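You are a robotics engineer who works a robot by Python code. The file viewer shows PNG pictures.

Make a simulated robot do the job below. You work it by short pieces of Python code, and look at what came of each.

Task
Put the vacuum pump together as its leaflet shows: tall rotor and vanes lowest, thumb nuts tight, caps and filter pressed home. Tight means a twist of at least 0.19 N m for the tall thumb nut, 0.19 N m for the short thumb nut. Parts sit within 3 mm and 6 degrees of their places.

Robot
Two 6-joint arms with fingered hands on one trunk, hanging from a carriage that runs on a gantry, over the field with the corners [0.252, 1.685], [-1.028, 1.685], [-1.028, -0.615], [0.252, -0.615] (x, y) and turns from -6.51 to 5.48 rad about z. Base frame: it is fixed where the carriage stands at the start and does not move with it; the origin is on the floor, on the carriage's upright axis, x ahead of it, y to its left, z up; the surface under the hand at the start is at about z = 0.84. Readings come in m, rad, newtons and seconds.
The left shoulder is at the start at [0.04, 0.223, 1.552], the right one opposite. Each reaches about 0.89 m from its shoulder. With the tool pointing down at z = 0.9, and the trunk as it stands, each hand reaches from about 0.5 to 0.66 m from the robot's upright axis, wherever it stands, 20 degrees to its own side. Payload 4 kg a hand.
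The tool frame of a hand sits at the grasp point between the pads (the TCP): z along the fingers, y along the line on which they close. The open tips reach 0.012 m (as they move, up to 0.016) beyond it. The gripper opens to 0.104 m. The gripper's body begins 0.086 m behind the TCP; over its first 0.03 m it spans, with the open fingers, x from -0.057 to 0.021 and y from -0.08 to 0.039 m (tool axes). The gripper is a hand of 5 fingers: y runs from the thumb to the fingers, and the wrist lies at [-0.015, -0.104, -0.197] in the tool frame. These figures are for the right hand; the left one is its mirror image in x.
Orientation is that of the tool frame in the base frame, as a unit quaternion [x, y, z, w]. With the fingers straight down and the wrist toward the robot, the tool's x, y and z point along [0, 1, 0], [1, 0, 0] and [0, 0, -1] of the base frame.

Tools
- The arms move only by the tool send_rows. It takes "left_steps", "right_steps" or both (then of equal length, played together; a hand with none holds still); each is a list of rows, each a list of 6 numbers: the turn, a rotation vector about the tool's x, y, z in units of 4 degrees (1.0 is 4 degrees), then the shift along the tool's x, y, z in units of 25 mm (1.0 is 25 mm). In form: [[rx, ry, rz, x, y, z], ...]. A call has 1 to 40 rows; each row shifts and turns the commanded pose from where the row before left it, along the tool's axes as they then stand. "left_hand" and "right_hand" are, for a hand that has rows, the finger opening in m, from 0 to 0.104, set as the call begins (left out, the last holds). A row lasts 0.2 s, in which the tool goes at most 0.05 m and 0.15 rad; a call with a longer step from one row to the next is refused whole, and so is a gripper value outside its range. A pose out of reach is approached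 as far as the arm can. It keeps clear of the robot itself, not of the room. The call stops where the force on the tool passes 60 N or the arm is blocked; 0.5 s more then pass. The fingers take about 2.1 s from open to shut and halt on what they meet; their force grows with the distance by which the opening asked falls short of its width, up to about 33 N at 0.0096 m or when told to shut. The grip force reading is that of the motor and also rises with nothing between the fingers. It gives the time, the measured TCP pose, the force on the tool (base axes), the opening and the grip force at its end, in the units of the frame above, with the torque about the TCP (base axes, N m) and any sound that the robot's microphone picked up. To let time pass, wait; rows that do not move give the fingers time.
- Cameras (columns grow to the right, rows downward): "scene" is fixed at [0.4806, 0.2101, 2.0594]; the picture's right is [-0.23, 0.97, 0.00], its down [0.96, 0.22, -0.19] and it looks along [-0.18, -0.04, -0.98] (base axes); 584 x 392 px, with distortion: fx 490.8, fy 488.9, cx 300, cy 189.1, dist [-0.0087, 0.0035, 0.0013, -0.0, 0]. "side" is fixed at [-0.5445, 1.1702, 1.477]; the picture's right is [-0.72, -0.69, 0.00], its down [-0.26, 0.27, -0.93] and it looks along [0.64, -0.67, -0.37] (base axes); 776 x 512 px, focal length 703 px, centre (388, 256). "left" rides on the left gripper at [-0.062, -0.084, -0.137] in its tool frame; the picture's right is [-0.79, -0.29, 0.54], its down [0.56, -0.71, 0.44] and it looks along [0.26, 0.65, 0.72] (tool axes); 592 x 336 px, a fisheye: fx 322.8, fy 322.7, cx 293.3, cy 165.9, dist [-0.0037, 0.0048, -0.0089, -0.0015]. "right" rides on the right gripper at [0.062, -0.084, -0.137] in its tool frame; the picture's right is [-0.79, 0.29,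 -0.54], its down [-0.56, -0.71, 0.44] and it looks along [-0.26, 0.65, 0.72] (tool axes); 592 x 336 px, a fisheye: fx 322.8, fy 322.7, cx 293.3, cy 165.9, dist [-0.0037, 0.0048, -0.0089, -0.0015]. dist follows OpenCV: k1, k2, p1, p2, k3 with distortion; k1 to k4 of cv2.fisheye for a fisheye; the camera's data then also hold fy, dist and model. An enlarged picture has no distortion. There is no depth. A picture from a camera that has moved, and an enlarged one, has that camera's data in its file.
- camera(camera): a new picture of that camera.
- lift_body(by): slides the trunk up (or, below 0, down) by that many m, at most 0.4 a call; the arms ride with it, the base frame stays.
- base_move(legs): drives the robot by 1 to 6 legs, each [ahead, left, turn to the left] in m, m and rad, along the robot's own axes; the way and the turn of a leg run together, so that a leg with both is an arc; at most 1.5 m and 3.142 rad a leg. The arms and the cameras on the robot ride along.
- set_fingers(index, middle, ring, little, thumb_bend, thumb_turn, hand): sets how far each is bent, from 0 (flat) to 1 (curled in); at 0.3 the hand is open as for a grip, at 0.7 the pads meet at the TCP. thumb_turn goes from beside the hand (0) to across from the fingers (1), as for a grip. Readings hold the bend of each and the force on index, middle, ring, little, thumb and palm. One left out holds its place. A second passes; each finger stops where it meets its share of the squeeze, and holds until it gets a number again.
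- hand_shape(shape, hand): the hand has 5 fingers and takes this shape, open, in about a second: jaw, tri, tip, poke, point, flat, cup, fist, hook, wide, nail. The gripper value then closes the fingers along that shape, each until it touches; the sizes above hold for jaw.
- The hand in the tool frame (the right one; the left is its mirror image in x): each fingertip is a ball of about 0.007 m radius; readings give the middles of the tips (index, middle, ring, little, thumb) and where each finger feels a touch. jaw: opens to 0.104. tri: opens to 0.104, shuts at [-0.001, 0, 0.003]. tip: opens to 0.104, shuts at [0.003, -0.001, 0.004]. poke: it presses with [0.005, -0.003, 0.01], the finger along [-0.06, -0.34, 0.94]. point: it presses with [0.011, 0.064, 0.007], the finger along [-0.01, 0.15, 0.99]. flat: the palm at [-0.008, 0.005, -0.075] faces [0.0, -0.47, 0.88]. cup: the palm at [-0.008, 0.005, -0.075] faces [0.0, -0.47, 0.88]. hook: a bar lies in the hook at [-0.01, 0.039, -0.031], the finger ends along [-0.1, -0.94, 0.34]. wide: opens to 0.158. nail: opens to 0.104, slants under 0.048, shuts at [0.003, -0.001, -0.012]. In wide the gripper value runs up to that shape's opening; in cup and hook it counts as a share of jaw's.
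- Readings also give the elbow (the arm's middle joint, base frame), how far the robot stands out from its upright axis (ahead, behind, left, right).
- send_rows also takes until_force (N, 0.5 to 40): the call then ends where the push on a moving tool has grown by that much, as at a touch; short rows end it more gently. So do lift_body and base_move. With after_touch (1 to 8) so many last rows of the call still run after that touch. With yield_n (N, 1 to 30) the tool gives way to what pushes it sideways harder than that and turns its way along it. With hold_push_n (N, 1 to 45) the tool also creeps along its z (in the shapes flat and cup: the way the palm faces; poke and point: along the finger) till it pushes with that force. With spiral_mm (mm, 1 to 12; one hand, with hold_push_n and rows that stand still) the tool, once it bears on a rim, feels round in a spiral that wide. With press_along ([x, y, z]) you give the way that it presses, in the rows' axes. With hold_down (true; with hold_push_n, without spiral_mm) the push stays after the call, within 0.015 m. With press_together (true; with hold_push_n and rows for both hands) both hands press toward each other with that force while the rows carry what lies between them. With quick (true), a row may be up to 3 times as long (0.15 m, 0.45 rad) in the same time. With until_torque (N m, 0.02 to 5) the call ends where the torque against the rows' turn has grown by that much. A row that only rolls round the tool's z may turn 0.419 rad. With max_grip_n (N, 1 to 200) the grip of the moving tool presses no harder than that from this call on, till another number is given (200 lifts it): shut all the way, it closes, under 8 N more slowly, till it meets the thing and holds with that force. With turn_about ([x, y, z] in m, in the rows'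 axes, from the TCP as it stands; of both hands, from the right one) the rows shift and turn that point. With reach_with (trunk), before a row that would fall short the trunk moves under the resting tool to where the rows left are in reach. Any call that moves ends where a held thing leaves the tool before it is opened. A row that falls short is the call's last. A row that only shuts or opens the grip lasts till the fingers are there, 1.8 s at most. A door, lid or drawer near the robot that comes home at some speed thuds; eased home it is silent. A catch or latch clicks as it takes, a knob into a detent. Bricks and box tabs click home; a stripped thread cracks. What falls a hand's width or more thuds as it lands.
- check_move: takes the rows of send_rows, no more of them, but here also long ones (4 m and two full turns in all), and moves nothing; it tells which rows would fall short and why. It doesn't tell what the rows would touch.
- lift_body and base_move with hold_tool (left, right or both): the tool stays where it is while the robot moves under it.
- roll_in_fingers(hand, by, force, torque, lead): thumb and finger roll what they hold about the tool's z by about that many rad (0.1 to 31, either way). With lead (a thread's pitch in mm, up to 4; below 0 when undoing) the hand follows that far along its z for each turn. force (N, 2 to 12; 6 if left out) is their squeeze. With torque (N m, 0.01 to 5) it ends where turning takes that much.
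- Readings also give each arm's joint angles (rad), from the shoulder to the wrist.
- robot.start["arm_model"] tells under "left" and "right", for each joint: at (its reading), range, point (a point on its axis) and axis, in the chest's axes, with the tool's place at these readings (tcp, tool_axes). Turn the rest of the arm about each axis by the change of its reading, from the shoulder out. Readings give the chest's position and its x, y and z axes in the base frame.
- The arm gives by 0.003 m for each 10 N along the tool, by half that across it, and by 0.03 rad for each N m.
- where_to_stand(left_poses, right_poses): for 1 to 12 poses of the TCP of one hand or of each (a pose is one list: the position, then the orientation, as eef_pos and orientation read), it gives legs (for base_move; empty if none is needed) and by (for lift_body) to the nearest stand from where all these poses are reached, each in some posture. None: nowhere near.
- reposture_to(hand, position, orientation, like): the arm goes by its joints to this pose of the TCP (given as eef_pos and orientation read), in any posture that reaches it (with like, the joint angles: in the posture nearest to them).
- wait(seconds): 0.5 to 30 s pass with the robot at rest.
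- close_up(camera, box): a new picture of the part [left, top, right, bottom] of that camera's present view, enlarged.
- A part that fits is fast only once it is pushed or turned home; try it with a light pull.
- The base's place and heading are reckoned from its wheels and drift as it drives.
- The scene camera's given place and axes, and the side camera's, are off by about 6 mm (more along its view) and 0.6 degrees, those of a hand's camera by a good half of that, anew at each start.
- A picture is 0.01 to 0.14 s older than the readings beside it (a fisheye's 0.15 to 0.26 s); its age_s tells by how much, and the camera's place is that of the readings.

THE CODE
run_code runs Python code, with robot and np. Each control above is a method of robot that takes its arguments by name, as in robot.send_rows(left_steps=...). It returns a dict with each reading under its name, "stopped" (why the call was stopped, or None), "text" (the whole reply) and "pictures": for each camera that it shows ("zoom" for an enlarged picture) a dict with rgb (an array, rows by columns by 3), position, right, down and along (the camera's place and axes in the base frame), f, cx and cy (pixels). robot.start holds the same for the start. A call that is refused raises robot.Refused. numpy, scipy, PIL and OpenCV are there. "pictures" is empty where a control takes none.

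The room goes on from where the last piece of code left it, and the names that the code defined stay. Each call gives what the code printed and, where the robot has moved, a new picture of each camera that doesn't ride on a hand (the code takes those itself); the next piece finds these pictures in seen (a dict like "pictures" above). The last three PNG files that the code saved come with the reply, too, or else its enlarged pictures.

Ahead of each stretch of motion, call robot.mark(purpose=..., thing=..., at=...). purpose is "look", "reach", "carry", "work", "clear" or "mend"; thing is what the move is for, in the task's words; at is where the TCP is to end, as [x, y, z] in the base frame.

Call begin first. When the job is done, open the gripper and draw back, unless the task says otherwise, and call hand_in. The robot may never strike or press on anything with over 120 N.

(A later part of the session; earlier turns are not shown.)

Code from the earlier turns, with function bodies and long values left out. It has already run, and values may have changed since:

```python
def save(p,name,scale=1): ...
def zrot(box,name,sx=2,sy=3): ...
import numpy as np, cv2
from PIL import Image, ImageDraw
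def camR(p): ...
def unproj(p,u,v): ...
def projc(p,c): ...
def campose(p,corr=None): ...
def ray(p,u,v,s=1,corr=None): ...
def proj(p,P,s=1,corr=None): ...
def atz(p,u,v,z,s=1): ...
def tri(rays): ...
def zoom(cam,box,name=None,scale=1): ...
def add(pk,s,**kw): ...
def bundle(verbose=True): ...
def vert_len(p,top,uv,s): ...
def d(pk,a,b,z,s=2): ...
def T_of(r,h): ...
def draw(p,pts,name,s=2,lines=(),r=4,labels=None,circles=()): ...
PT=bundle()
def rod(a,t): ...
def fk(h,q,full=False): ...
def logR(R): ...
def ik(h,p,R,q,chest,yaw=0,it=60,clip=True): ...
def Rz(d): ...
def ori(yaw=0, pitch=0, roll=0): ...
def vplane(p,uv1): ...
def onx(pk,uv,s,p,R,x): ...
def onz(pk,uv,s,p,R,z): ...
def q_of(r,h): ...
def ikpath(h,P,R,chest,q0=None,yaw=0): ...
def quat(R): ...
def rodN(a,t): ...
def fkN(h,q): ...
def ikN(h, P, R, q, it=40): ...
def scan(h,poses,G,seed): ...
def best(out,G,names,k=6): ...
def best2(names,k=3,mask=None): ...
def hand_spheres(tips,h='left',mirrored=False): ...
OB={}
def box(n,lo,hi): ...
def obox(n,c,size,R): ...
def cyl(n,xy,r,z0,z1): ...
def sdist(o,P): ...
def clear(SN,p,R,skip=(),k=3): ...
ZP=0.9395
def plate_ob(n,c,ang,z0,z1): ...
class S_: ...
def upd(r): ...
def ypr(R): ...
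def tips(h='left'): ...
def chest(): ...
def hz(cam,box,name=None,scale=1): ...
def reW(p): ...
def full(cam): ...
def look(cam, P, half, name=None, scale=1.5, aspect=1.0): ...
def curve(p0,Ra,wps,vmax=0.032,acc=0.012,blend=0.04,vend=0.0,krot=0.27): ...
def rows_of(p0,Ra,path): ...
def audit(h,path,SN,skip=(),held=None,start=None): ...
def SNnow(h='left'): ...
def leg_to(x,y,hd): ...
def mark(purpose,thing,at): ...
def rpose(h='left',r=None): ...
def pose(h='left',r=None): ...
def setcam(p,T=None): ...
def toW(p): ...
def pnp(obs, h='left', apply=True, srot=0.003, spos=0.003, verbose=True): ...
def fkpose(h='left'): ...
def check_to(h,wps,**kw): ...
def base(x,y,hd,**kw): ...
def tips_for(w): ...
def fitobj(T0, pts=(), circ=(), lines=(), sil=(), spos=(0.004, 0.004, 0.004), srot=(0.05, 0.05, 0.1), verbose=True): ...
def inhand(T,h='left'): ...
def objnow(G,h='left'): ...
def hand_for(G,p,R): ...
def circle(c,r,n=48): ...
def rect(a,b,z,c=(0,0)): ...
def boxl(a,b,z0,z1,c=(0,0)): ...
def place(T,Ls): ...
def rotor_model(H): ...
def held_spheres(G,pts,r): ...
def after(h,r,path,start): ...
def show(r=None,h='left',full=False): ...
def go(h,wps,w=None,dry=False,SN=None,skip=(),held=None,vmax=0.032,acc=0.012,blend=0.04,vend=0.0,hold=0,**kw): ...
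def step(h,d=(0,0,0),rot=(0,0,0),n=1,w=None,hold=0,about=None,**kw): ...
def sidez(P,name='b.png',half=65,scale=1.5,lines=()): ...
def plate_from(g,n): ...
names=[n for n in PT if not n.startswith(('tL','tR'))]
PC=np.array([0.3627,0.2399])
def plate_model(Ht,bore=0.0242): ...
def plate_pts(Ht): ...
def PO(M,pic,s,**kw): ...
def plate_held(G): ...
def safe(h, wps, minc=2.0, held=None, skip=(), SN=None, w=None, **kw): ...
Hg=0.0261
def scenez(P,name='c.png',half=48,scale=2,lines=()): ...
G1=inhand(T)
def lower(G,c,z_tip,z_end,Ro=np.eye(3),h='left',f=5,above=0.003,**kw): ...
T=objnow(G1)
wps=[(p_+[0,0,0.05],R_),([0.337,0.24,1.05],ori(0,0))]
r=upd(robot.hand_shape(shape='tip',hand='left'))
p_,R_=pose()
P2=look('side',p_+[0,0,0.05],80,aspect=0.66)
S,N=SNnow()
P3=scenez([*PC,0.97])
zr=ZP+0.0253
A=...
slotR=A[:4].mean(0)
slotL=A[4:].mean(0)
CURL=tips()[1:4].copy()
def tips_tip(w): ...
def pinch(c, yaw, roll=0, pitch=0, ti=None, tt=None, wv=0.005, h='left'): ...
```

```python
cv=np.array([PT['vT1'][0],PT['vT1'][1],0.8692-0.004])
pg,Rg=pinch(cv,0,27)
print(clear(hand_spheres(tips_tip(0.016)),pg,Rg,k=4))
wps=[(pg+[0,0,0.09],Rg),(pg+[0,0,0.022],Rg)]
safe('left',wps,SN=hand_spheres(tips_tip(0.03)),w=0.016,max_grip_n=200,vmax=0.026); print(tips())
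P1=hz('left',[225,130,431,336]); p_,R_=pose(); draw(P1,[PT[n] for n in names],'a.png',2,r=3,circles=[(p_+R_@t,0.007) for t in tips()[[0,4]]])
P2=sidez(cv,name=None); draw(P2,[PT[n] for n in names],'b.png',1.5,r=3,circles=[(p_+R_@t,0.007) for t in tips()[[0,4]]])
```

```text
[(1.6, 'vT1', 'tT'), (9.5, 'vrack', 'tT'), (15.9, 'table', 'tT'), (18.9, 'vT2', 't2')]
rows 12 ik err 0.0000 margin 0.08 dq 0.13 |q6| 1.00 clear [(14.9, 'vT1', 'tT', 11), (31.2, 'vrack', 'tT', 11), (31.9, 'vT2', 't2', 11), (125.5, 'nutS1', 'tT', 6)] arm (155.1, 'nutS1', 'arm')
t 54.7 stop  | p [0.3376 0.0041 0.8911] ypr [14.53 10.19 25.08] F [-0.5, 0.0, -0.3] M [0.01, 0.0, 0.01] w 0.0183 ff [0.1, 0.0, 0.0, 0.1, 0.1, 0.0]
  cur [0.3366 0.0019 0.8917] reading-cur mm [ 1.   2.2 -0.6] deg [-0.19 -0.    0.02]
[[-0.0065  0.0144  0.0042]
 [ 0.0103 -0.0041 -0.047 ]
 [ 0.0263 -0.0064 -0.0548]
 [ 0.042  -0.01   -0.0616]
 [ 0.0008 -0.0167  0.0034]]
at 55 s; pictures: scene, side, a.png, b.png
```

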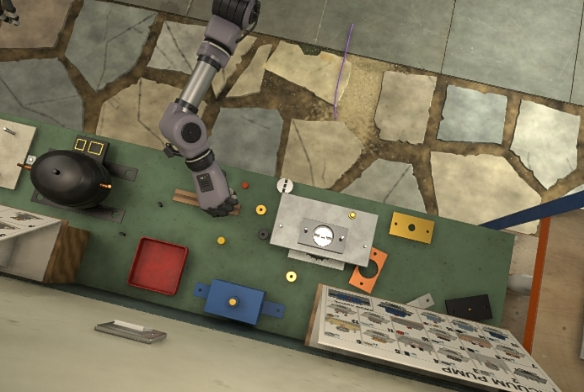

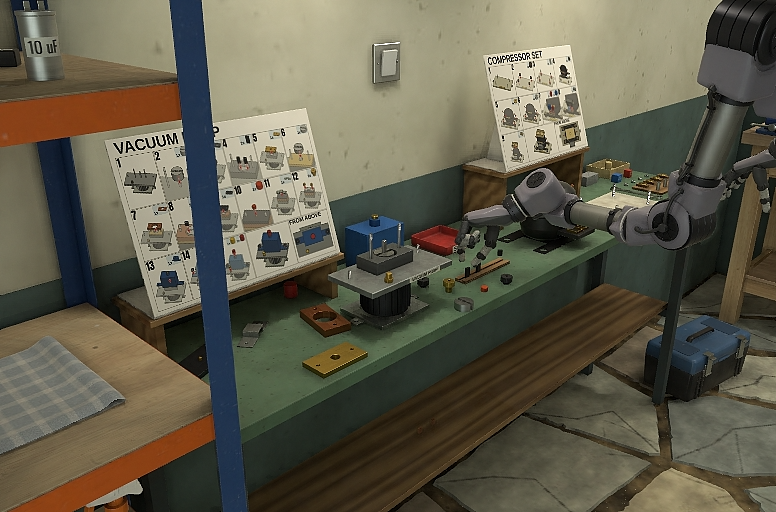

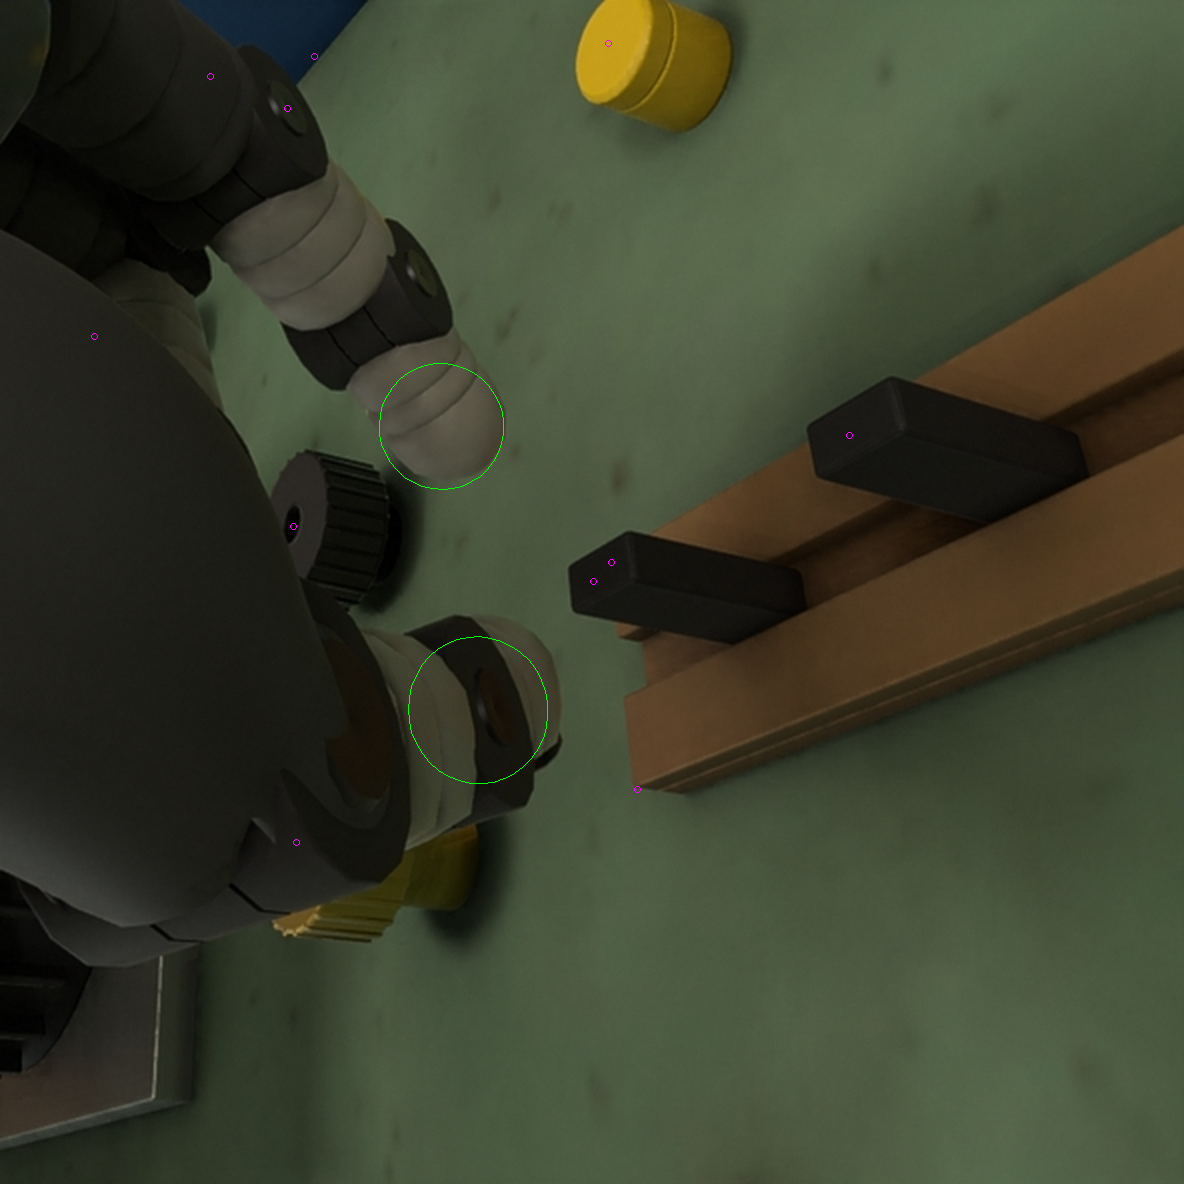

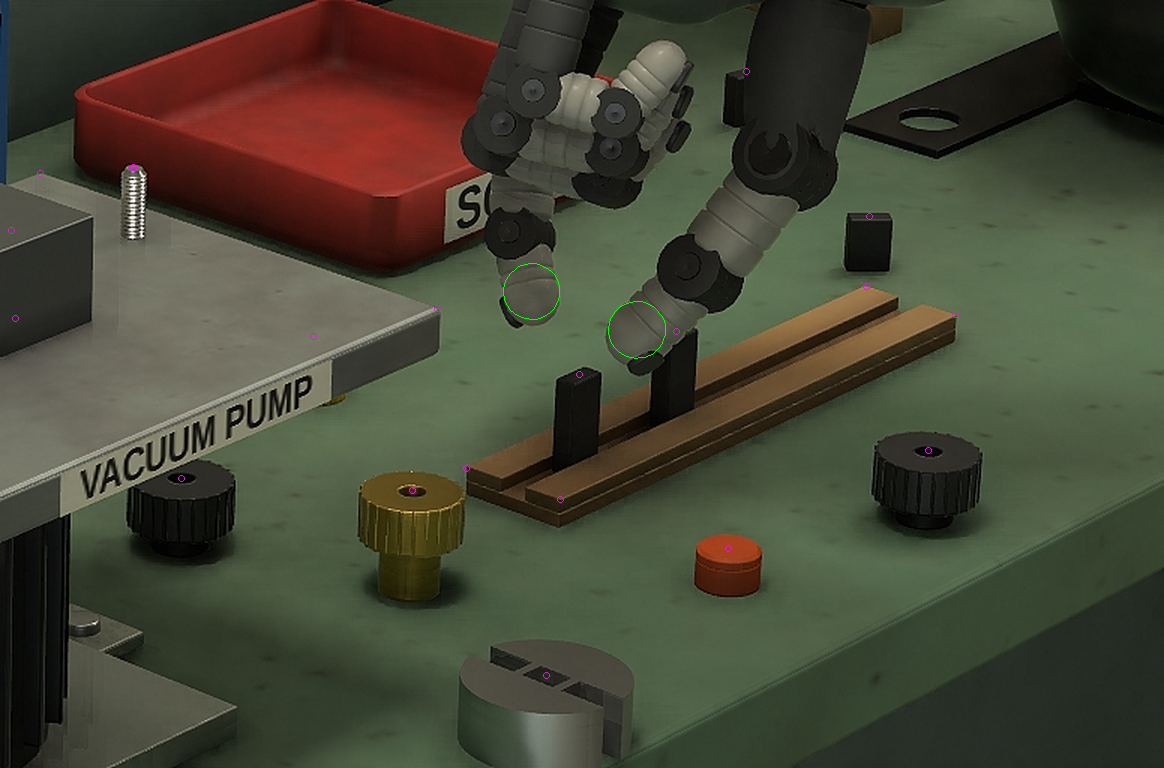

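```python
pnp([(P1,2,dict(vT1=(602,571),vT2=(856,428),rkFL=(637,787),ycap=(611,42),nutS2=(291,524)))],spos=0.0012)
pg,Rg=pinch(cv,0,27,ti=(-0.006,0.0085,0.004),tt=(0.0005,-0.0108,0.0032))
r=go('left',[(pg+[0,0,0.012],Rg),(pg,Rg)],vmax=0.008,acc=0.004,blend=0.006)
r=step('left',w=0.0,max_grip_n=6,hold=3); print(tips(),r['left_finger_force'])
P1=hz('left',[250,180,370,300],'a.png',1.5); P2=sidez(cv)
```

```text
pnp shift mm [-0.45  0.71  0.05] deg [-0.25 -0.04 -0.1 ] vs reading [-1.4 -1.4  0.6] [-0.06 -0.04 -0.13] [('vT1', 0.77), ('vT2', 0.12), ('rkFL', 0.37), ('ycap', 0.25), ('nutS2', 0.28)]
t 56.3 stop  | p [0.3381 0.0023 0.8677] ypr [15.7  10.22 25.09] F [0.1, -0.7, -0.2] M [0.01, -0.02, 0.05] w 0.0183 ff [0.0, 0.0, 0.0, 0.1, 0.1, 0.0]
  cur [0.3373 0.0017 0.8698] reading-cur mm [ 0.8  0.6 -2.1] deg [-0.12  0.01 -0.09]
t 58.7 stop  | p [0.3379 0.0027 0.8678] ypr [15.94 10.22 25.32] F [0.7, -0.3, 0.2] M [0.02, 0.0, 0.0] w 0.0026 ff [5.1, 0.0, 0.0, 0.0, 4.9, 0.1]
  extra {'left_mean force': [0.15, -0.08, 0.06], 'left_touch': [[-0.0037, 0.0031, 0.0032], None, None, None, [-0.0015, -0.0028, 0.0031]]}
  cur [0.3373 0.0017 0.8698] reading-cur mm [ 0.6  1.  -2. ] deg [0.1  0.06 0.18]
[[-0.0056  0.007   0.0038]
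 [ 0.0096 -0.003  -0.0581]
 [ 0.0283 -0.0045 -0.0652]
 [ 0.0433 -0.0085 -0.0704]
 [ 0.0013 -0.0082  0.0031]] 6.0
at 59 s; pictures: scene, side, a.png, b.png
```

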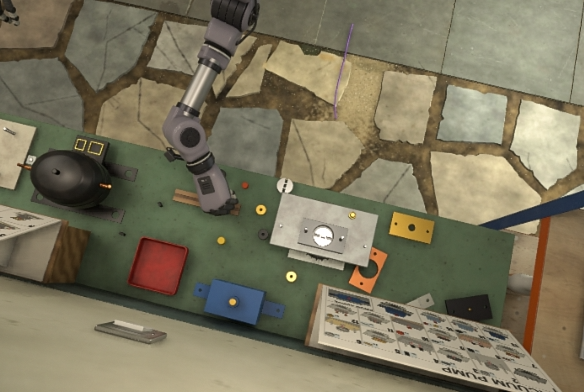

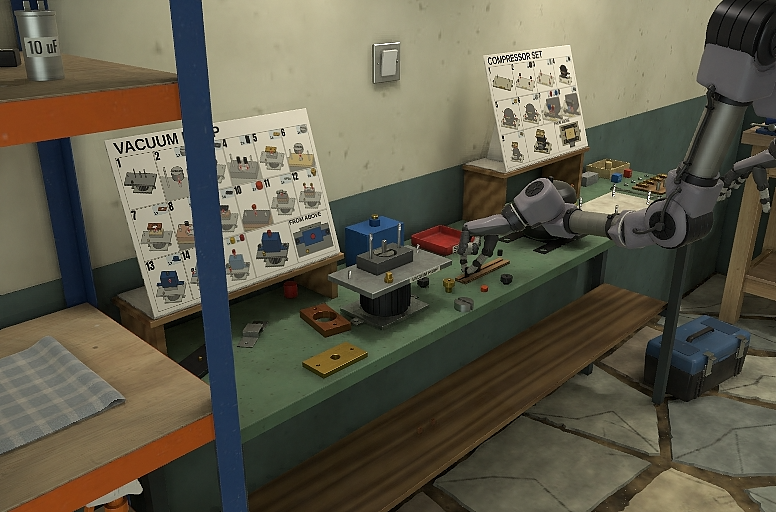

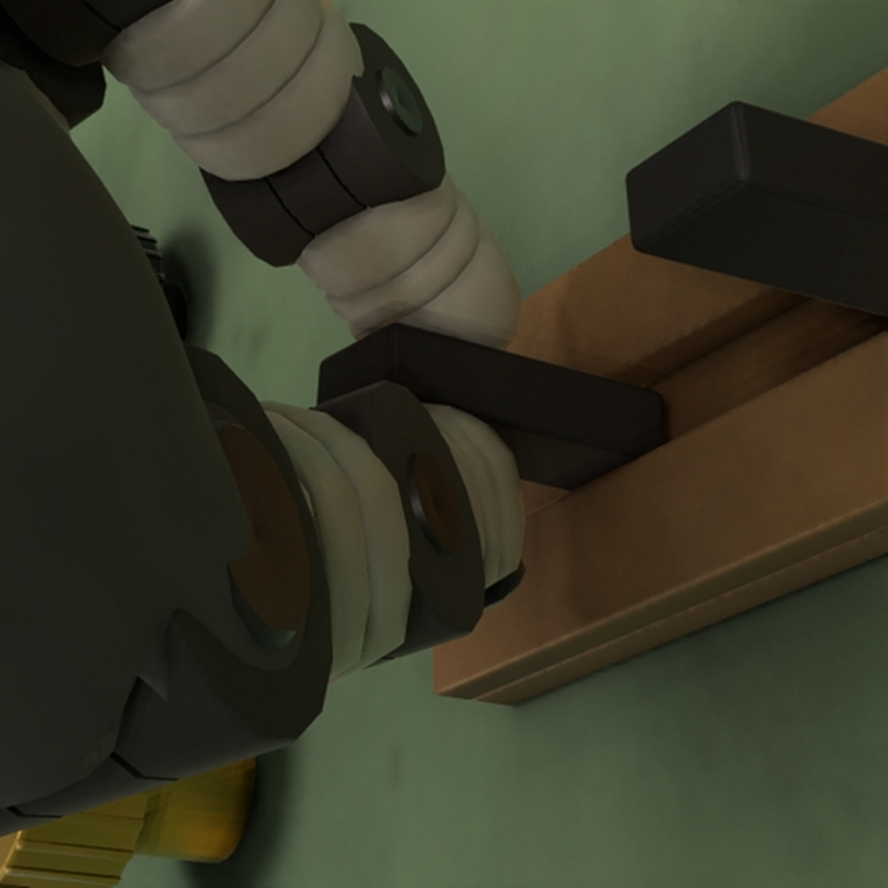

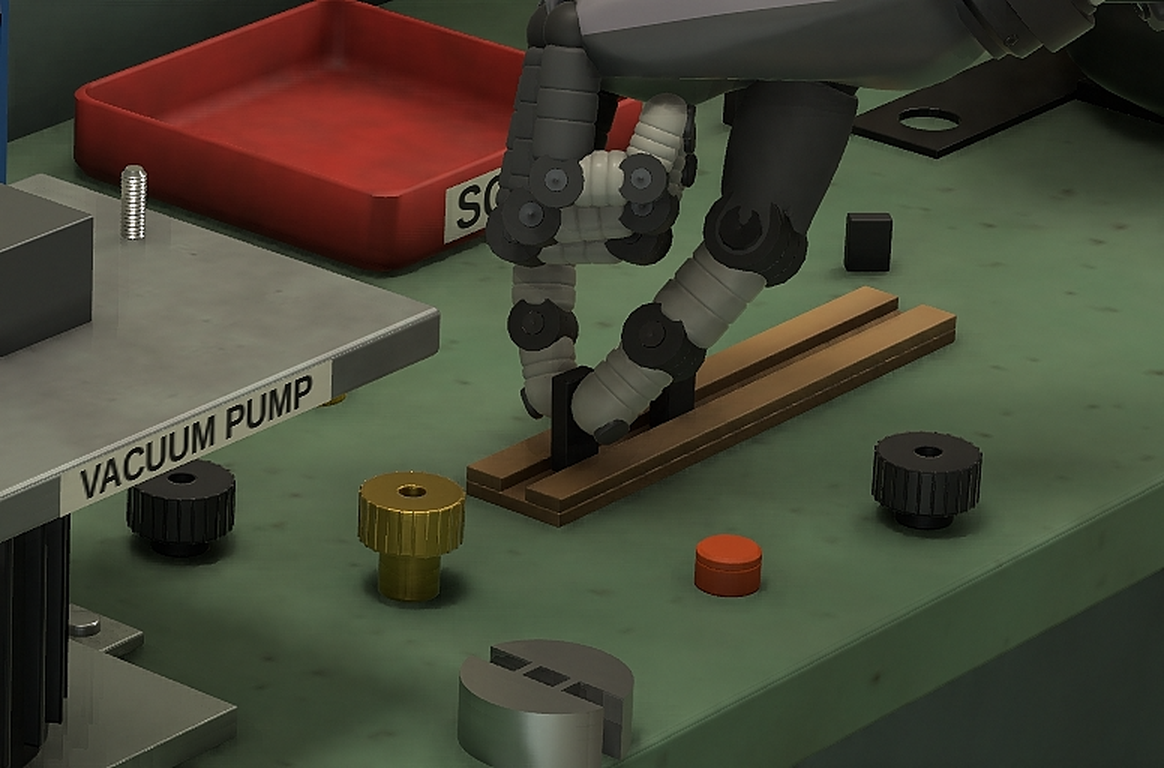

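```python
def vane_pts(Hv,a=0.0026,b=0.0059): return dict(FR=(-a,-b,Hv),BR=(a,-b,Hv),FL=(-a,b,Hv),BL=(a,b,Hv),FRb=(-a,-b,0),BRb=(a,-b,0),FLb=(-a,b,0),BLb=(a,b,0))
Hv=0.0255; Mv=vane_pts(Hv)
G1=inhand((np.array([cv[0]+0.0003,cv[1],0.8692-Hv]),np.eye(3))); OB.pop('vT1')
tg=np.array([slotL[0],0.2542])
pp,Rp=hand_for(G1,[*tg,zr+0.005],np.eye(3)); p_,R_=pose()
wps=[(p_+[0,0,0.06],R_),([0.345,0.09,1.055],R_),([pp[0],pp[1],1.06],Rp),(pp,Rp)]
hv=held_spheres(G1,[(0,y,z) for y in(-0.003,0.003) for z in(0.003,0.012,0.022)],0.003)
mark('carry','tall vane',pp+[0,0,-0.016])
safe('left',wps,held=hv,skip=['vrack','table'],blend=[0.04,0.05,0.025]); print(tips())
P1=hz('left',[250,175,390,315],'a.png',2); P2=sidez([*tg,0.985])
```

```text
rows 16 ik err 0.0000 margin 0.10 dq 0.10 |q6| 0.99 clear [(3.1, 'shaft', 't2', 15), (4.2, 'stack', 'held', 15), (5.0, 'rotT', 'held', 15), (13.8, 'studL', 'tT', 13)] arm (132.7, 'studR', 'arm')
t 62.4 stop  | p [0.3644 0.2574 0.9966] ypr [15.87 10.22 25.35] F [-0.5, 0.5, -0.3] M [0.0, 0.06, 0.02] w 0.0033 ff [5.7, 0.0, 0.0, 0.1, 5.6, 0.1]
  extra {'left_touch': [[-0.0041, 0.0032, 0.0029], None, None, None, [-0.0019, -0.0035, 0.003]]}
  cur [0.366  0.2552 0.9959] reading-cur mm [-1.6  2.2  0.7] deg [0.12 0.08 0.12]
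[[-0.0056  0.007   0.0038]
 [ 0.0098 -0.0021 -0.0596]
 [ 0.0274 -0.0041 -0.0663]
 [ 0.0426 -0.0075 -0.069 ]
 [-0.0001 -0.0076  0.0023]]
at 62 s; pictures: scene, side, a.png, b.png
```

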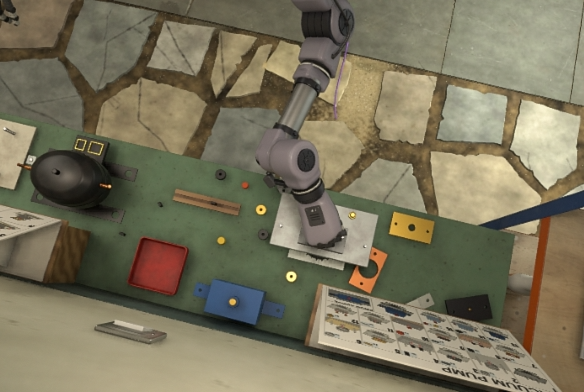

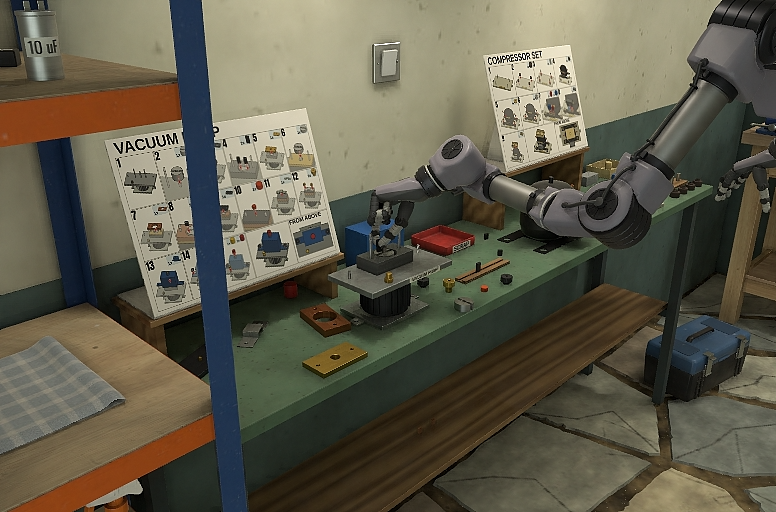

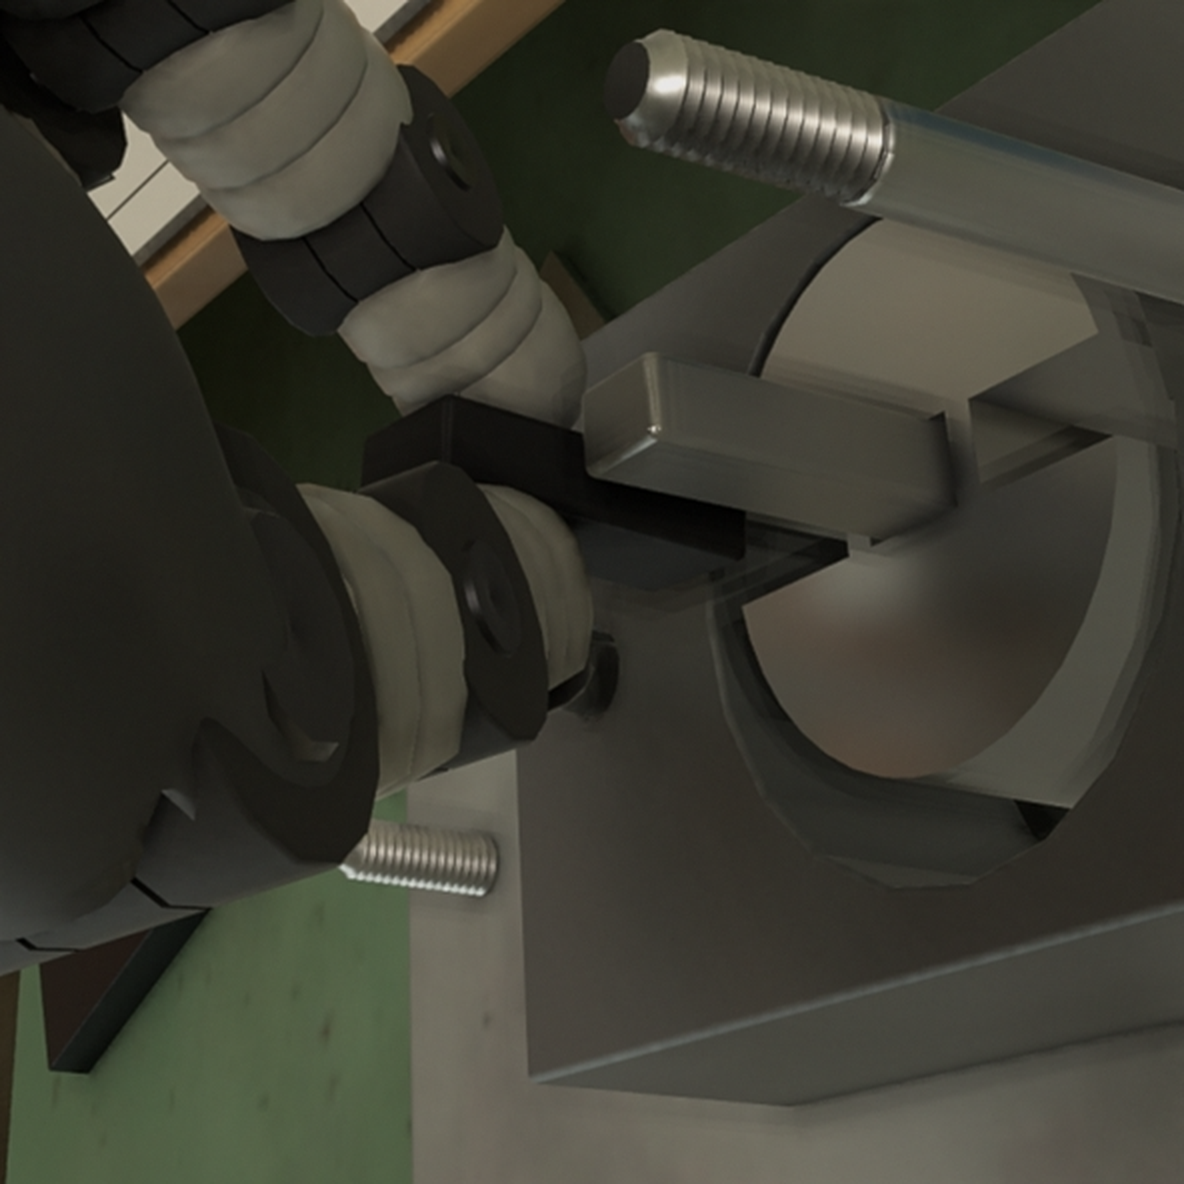

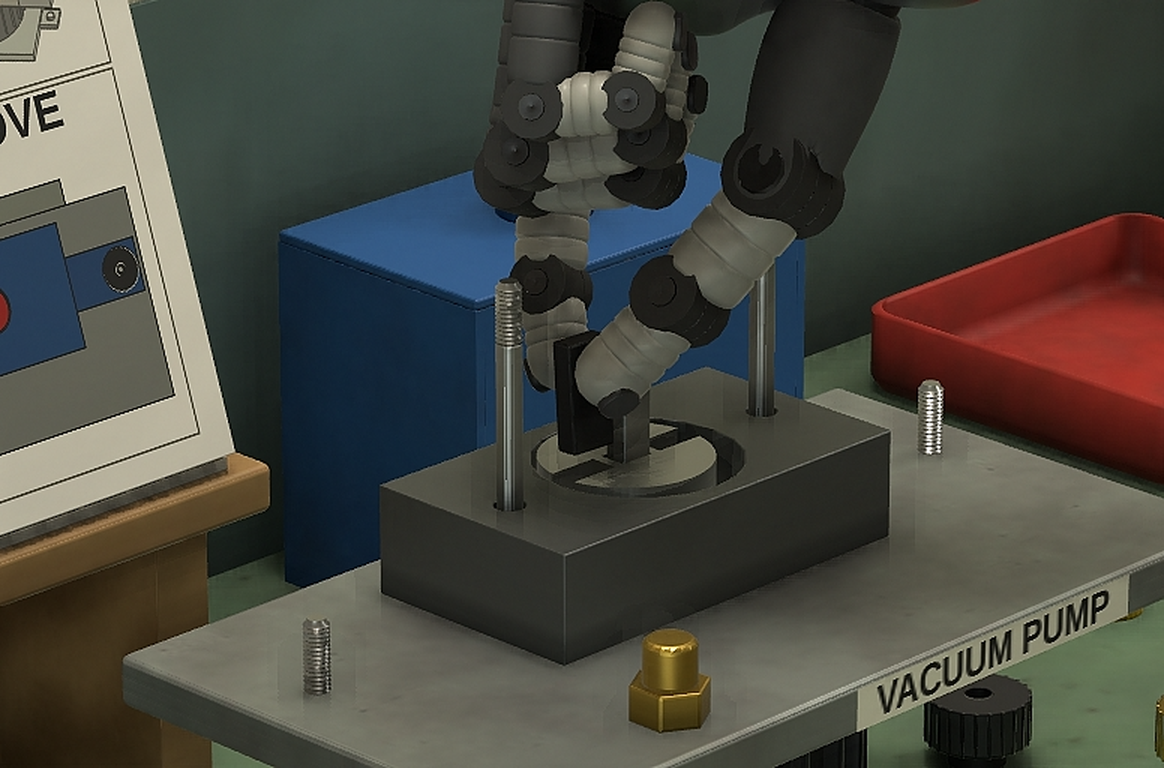

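```python
def draw(p,pts,name,s=2,lines=(),r=4,labels=None,circles=(),gamma=0.7):
    a=(255*(np.asarray(p['rgb'])/255.)**gamma).astype(np.uint8)
    im=Image.fromarray(a); im=im.resize((int(im.width*s),int(im.height*s)),Image.LANCZOS); dr=ImageDraw.Draw(im)
    o,R=campose(p)
    for i,P in enumerate(pts):
        if (np.array(P)-o)@R[:,2]<0.02: continue
        u,v=proj(p,P,s); dr.ellipse([u-r,v-r,u+r,v+r],outline=(255,0,255))
        if labels: dr.text((u+5,v-12),str(labels[i]),fill=(255,255,0))
    for L in lines:
        uv=proj(p,np.array(L),s); dr.line([tuple(q) for q in uv],fill=(0,255,255))
    for P,rad in circles:
        dd=(P-o)/np.linalg.norm(P-o); a=np.cross(dd,[0.3,0.2,1]); a/=np.linalg.norm(a); b=np.cross(dd,a)
        t=np.linspace(0,2*np.pi,40); uv=proj(p,P+rad*(np.outer(np.cos(t),a)+np.outer(np.sin(t),b)),s); dr.line([tuple(q) for q in uv],fill=(0,255,0))
    im.save(name)
for k,q in zip(['sRfi','sRbi','sRfo','sRbo','sLfi','sLbi','sLfo','sLbo'],A): PT[k]=q
for k,uv in dict(stFR=(348,180),stFL=(892,312),stBL=(824,615),stBR=(274,482)).items(): PT[k]=atz(P3,*uv,ZP+Hg,2)
pnp([(P1,2,dict(tallR=(627,80),shaft=(620,415),sLfi=(848,556),sLfo=(743,607),sRbi=(970,398),sRfi=(980,484),sRbo=(1098,334),stFL=(531,1080)))],spos=0.002)
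T=fitobj(objnow(G1),pts=PO(Mv,P1,2,BR=(452,395),BL=(366,438),FRb=(745,556),FLb=(650,596))+PO(Mv,P2,1.5,BL=(555,341),FL=(571,347),BLb=(559,449),FLb=(575,455),BR=(590,330),FRb=(612,442)))
G1=inhand(T)
SL=[np.array([PT[k] for k in('sLfi','sLbi','sLbo','sLfo','sLfi')]),np.array([PT[k] for k in('sRfi','sRbi','sRbo','sRfo','sRfi')])]
draw(P1,[],'a.png',1.5,lines=place(T,boxl(0.0026,0.0059,0,Hv))+SL); draw(P2,[],'b.png',1.5,lines=place(T,boxl(0.0026,0.0059,0,Hv))+SL)
```

```text
pnp shift mm [-2.32 -1.71  1.66] deg [-0.06  0.06 -0.09] vs reading [-0.7 -3.9  0.9] [-0.19 -0.02 -0.21] [('tallR', 0.22), ('shaft', 0.55), ('sLfi', 0.28), ('sLfo', 0.1), ('sRbi', 0.28), ('sRfi', 0.49), ('sRbo', 0.25), ('stFL', 0.21)]
fit p [0.3646 0.2548 0.9723] rot deg [ 0.73  3.56 -0.43] sd [0.15 0.18 0.1 ] [0.5  0.5  1.01] res [0.3 1.1 0.8 0.8 0.6 0.8 0.4 0.2 0.8 0.2]
at 62 s; pictures: a.png, b.png
```

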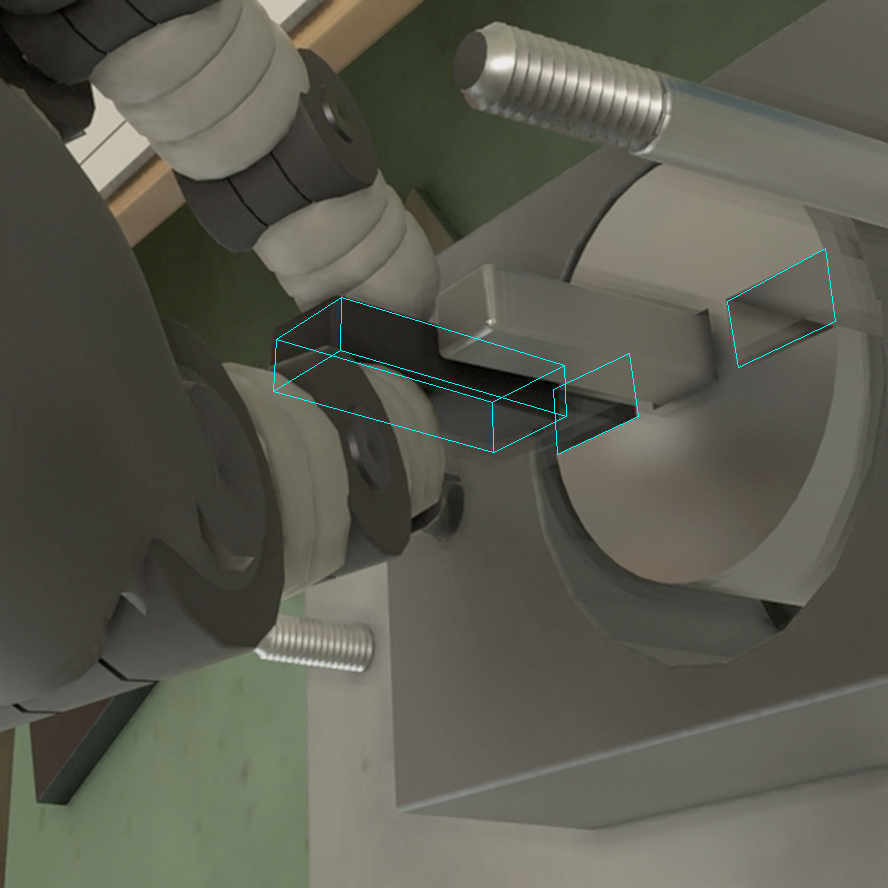

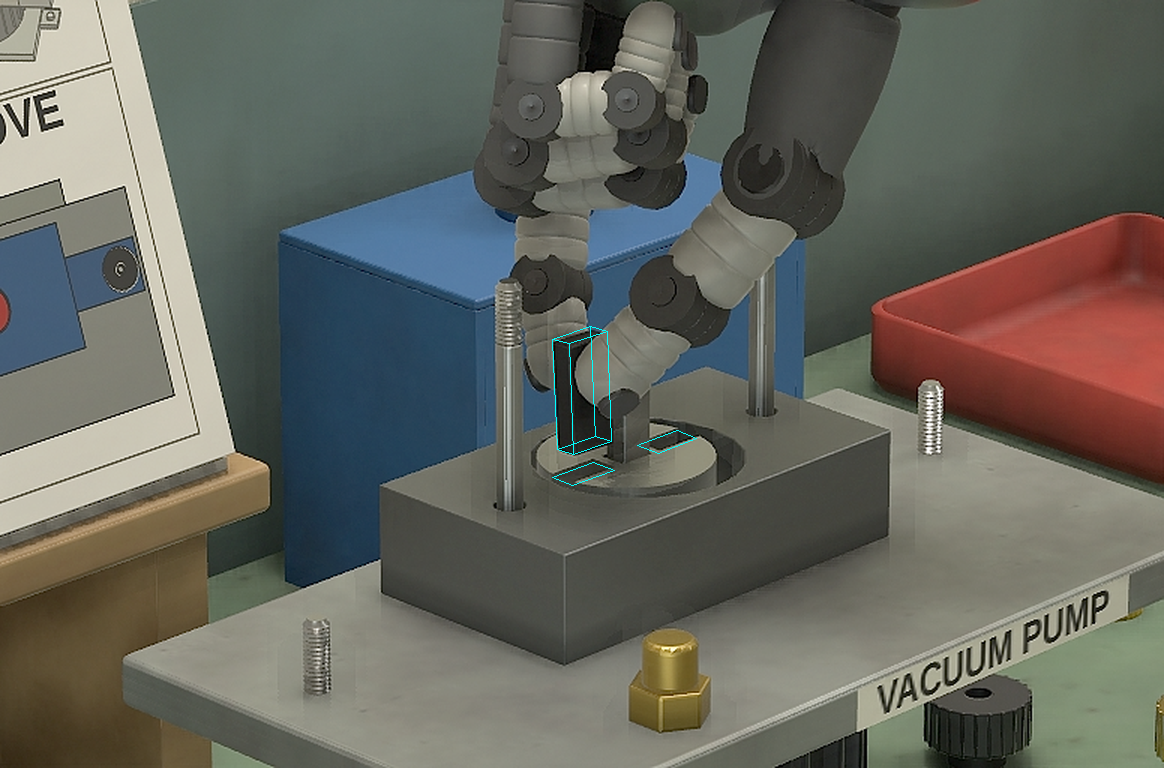

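```python
print(clear(SNnow(),*hand_for(G1,[0.3662,0.2547,zr-0.010],np.eye(3)),k=5))
r=lower(G1,(0.3662,0.2547),zr,zr-0.007,f=2.5,above=0.002)
T=objnow(G1); P2=sidez([*tg,0.985],lines=place(T,boxl(0.0026,0.0059,0,Hv)[1:2]))
```

```text
[(-0.7, 'shaft', 't2'), (2.5, 'stack', 'tT'), (3.3, 'rotT', 'tT'), (6.2, 'studL', 'r1'), (13.5, 'studR', 't0')]
t 65.6 stop stopped in row 13 (left hand): the force on the tool changed by as much as was asked; the commanded pose now lies on the row's line, as far along as t | p [0.365  0.2564 0.9816] ypr [16.64 13.64 23.69] F [-0.1, -0.4, 0.1] M [-0.02, 0.04, -0.01] w 0.0036 ff [5.8, 0.0, 0.1, 0.0, 6.4, 0.0]
  extra {'left_touch': [[-0.0042, 0.0027, 0.003], None, None, None, [-0.0018, -0.0032, 0.0034]]}
  cur [0.3637 0.2537 0.9816] reading-cur mm [1.3 2.7 0. ] deg [ 0.3  -0.17  0.22]
  object at [0.3662 0.2547 0.9564]
at 66 s; pictures: scene, side, b.png
```

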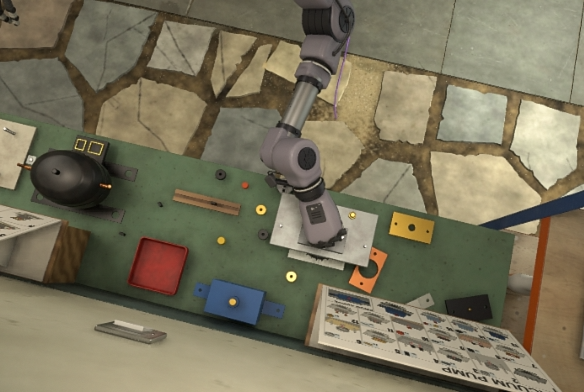

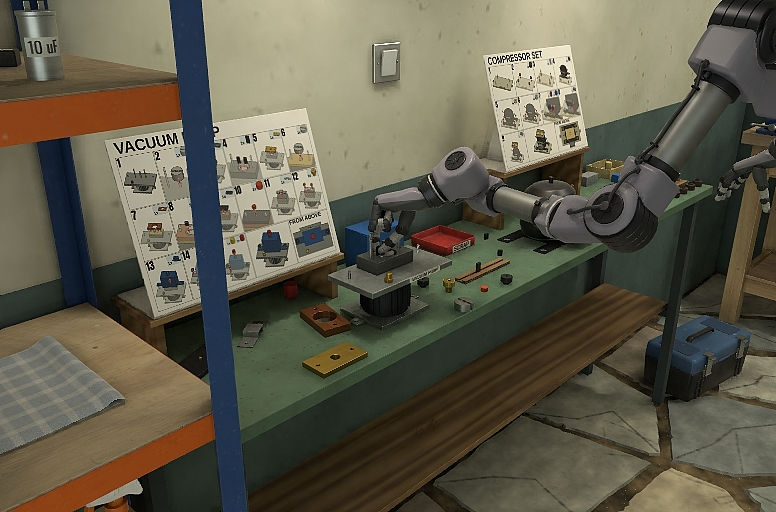

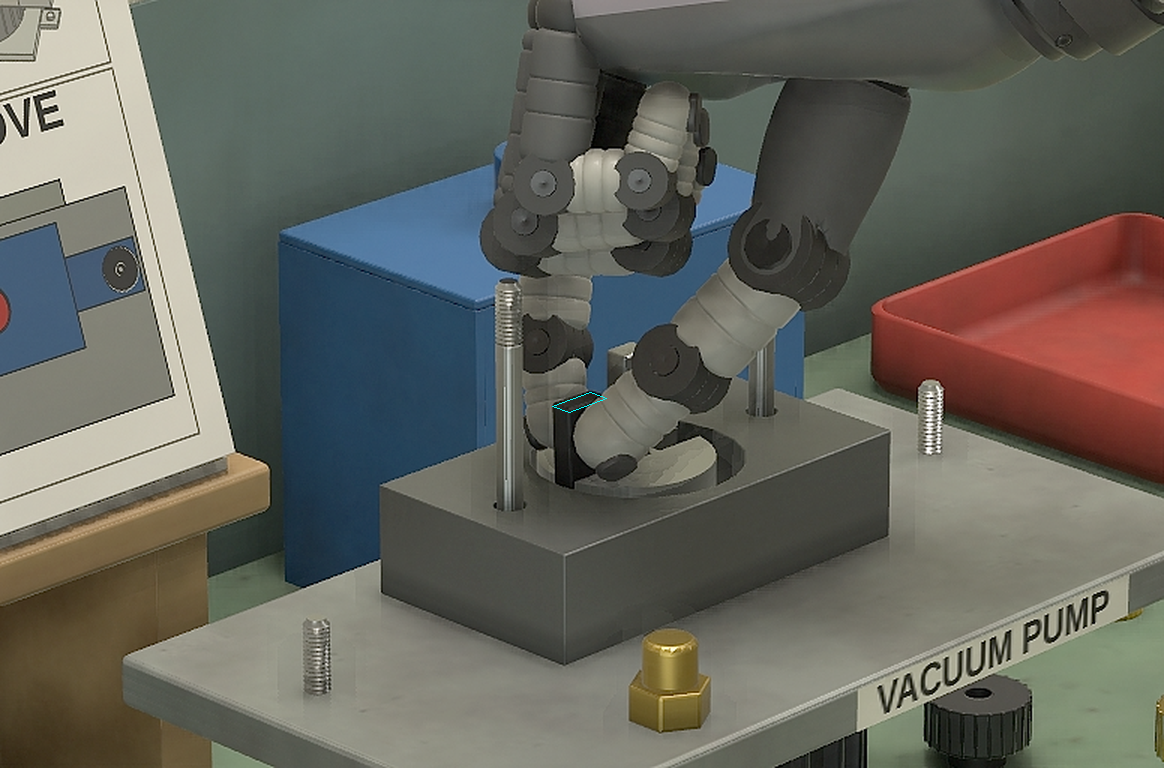

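```python
CURL=np.array([[0.0103,-0.0041,-0.047],[0.0263,-0.0064,-0.0548],[0.042,-0.01,-0.0616]])
mark('clear','tall vane',pose()[0]+[0,0,0.075])
r=step('left',w=0.015,hold=1)
cv=np.array([PT['vT2'][0],PT['vT2'][1],0.8692-0.0035]); TI=(-0.0058,0.008,0.0039); TT=(0.0005,-0.009,0.0028)
pg,Rg=pinch(cv,0,10,ti=TI,tt=TT); p_,R_=pose()
wps=[(p_+[0,0.002,0.078],R_),([0.345,0.08,1.05],Rg),(pg+[0,0,0.08],Rg),(pg+[0,0,0.020],Rg)]
mark('reach','tall vane',pg)
safe('left',wps,minc=0,blend=[0.025,0.06,0.04]); print(tips())
P1=hz('left',[225,130,431,336]); p_,R_=pose(); draw(P1,[PT[n] for n in names],'a.png',1.5,r=3)
P2=sidez([*tg,0.975])
```

```text
t 67.0 stop  | p [0.3656 0.2562 0.982 ] ypr [16.64 13.64 23.69] F [1.0, 1.2, 3.0] M [0.0, 0.0, -0.02] w 0.0143 ff [0.1, 0.0, 0.0, 0.0, 2.5, 0.0]
  extra {'left_mean force': [0.18, -0.05, 0.99], 'left_touch': [None, None, None, None, [-0.0022, -0.0166, 0.0121]]}
  cur [0.3637 0.2537 0.9816] reading-cur mm [1.9 2.5 0.4] deg [ 0.3  -0.17  0.22]
rows 17 ik err 0.0000 margin 0.08 dq 0.09 |q6| 1.03 clear [(4.1, 'shaft', 't2', 0), (6.0, 'stack', 'tT', 0), (6.8, 'rotT', 'tT', 0), (10.3, 'vT2', 'tT', 16)] arm (130.5, 'studR', 'arm')
t 70.8 stop  | p [ 0.341  -0.0348  0.8874] ypr [19.78  6.91  8.36] F [-0.7, -0.3, 0.6] M [0.0, 0.04, 0.0] w 0.0146 ff [0.0, 0.0, 0.0, 0.1, 0.1, 0.1]
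  cur [ 0.3367 -0.0374  0.8894] reading-cur mm [ 4.3  2.6 -2. ] deg [ 0.21 -0.17  0.25]
[[-0.0072  0.0145  0.0037]
 [ 0.01   -0.0039 -0.0469]
 [ 0.0259 -0.007  -0.056 ]
 [ 0.0421 -0.0106 -0.0624]
 [-0.0004 -0.0155  0.0033]]
at 71 s; pictures: scene, side, a.png, b.png
```

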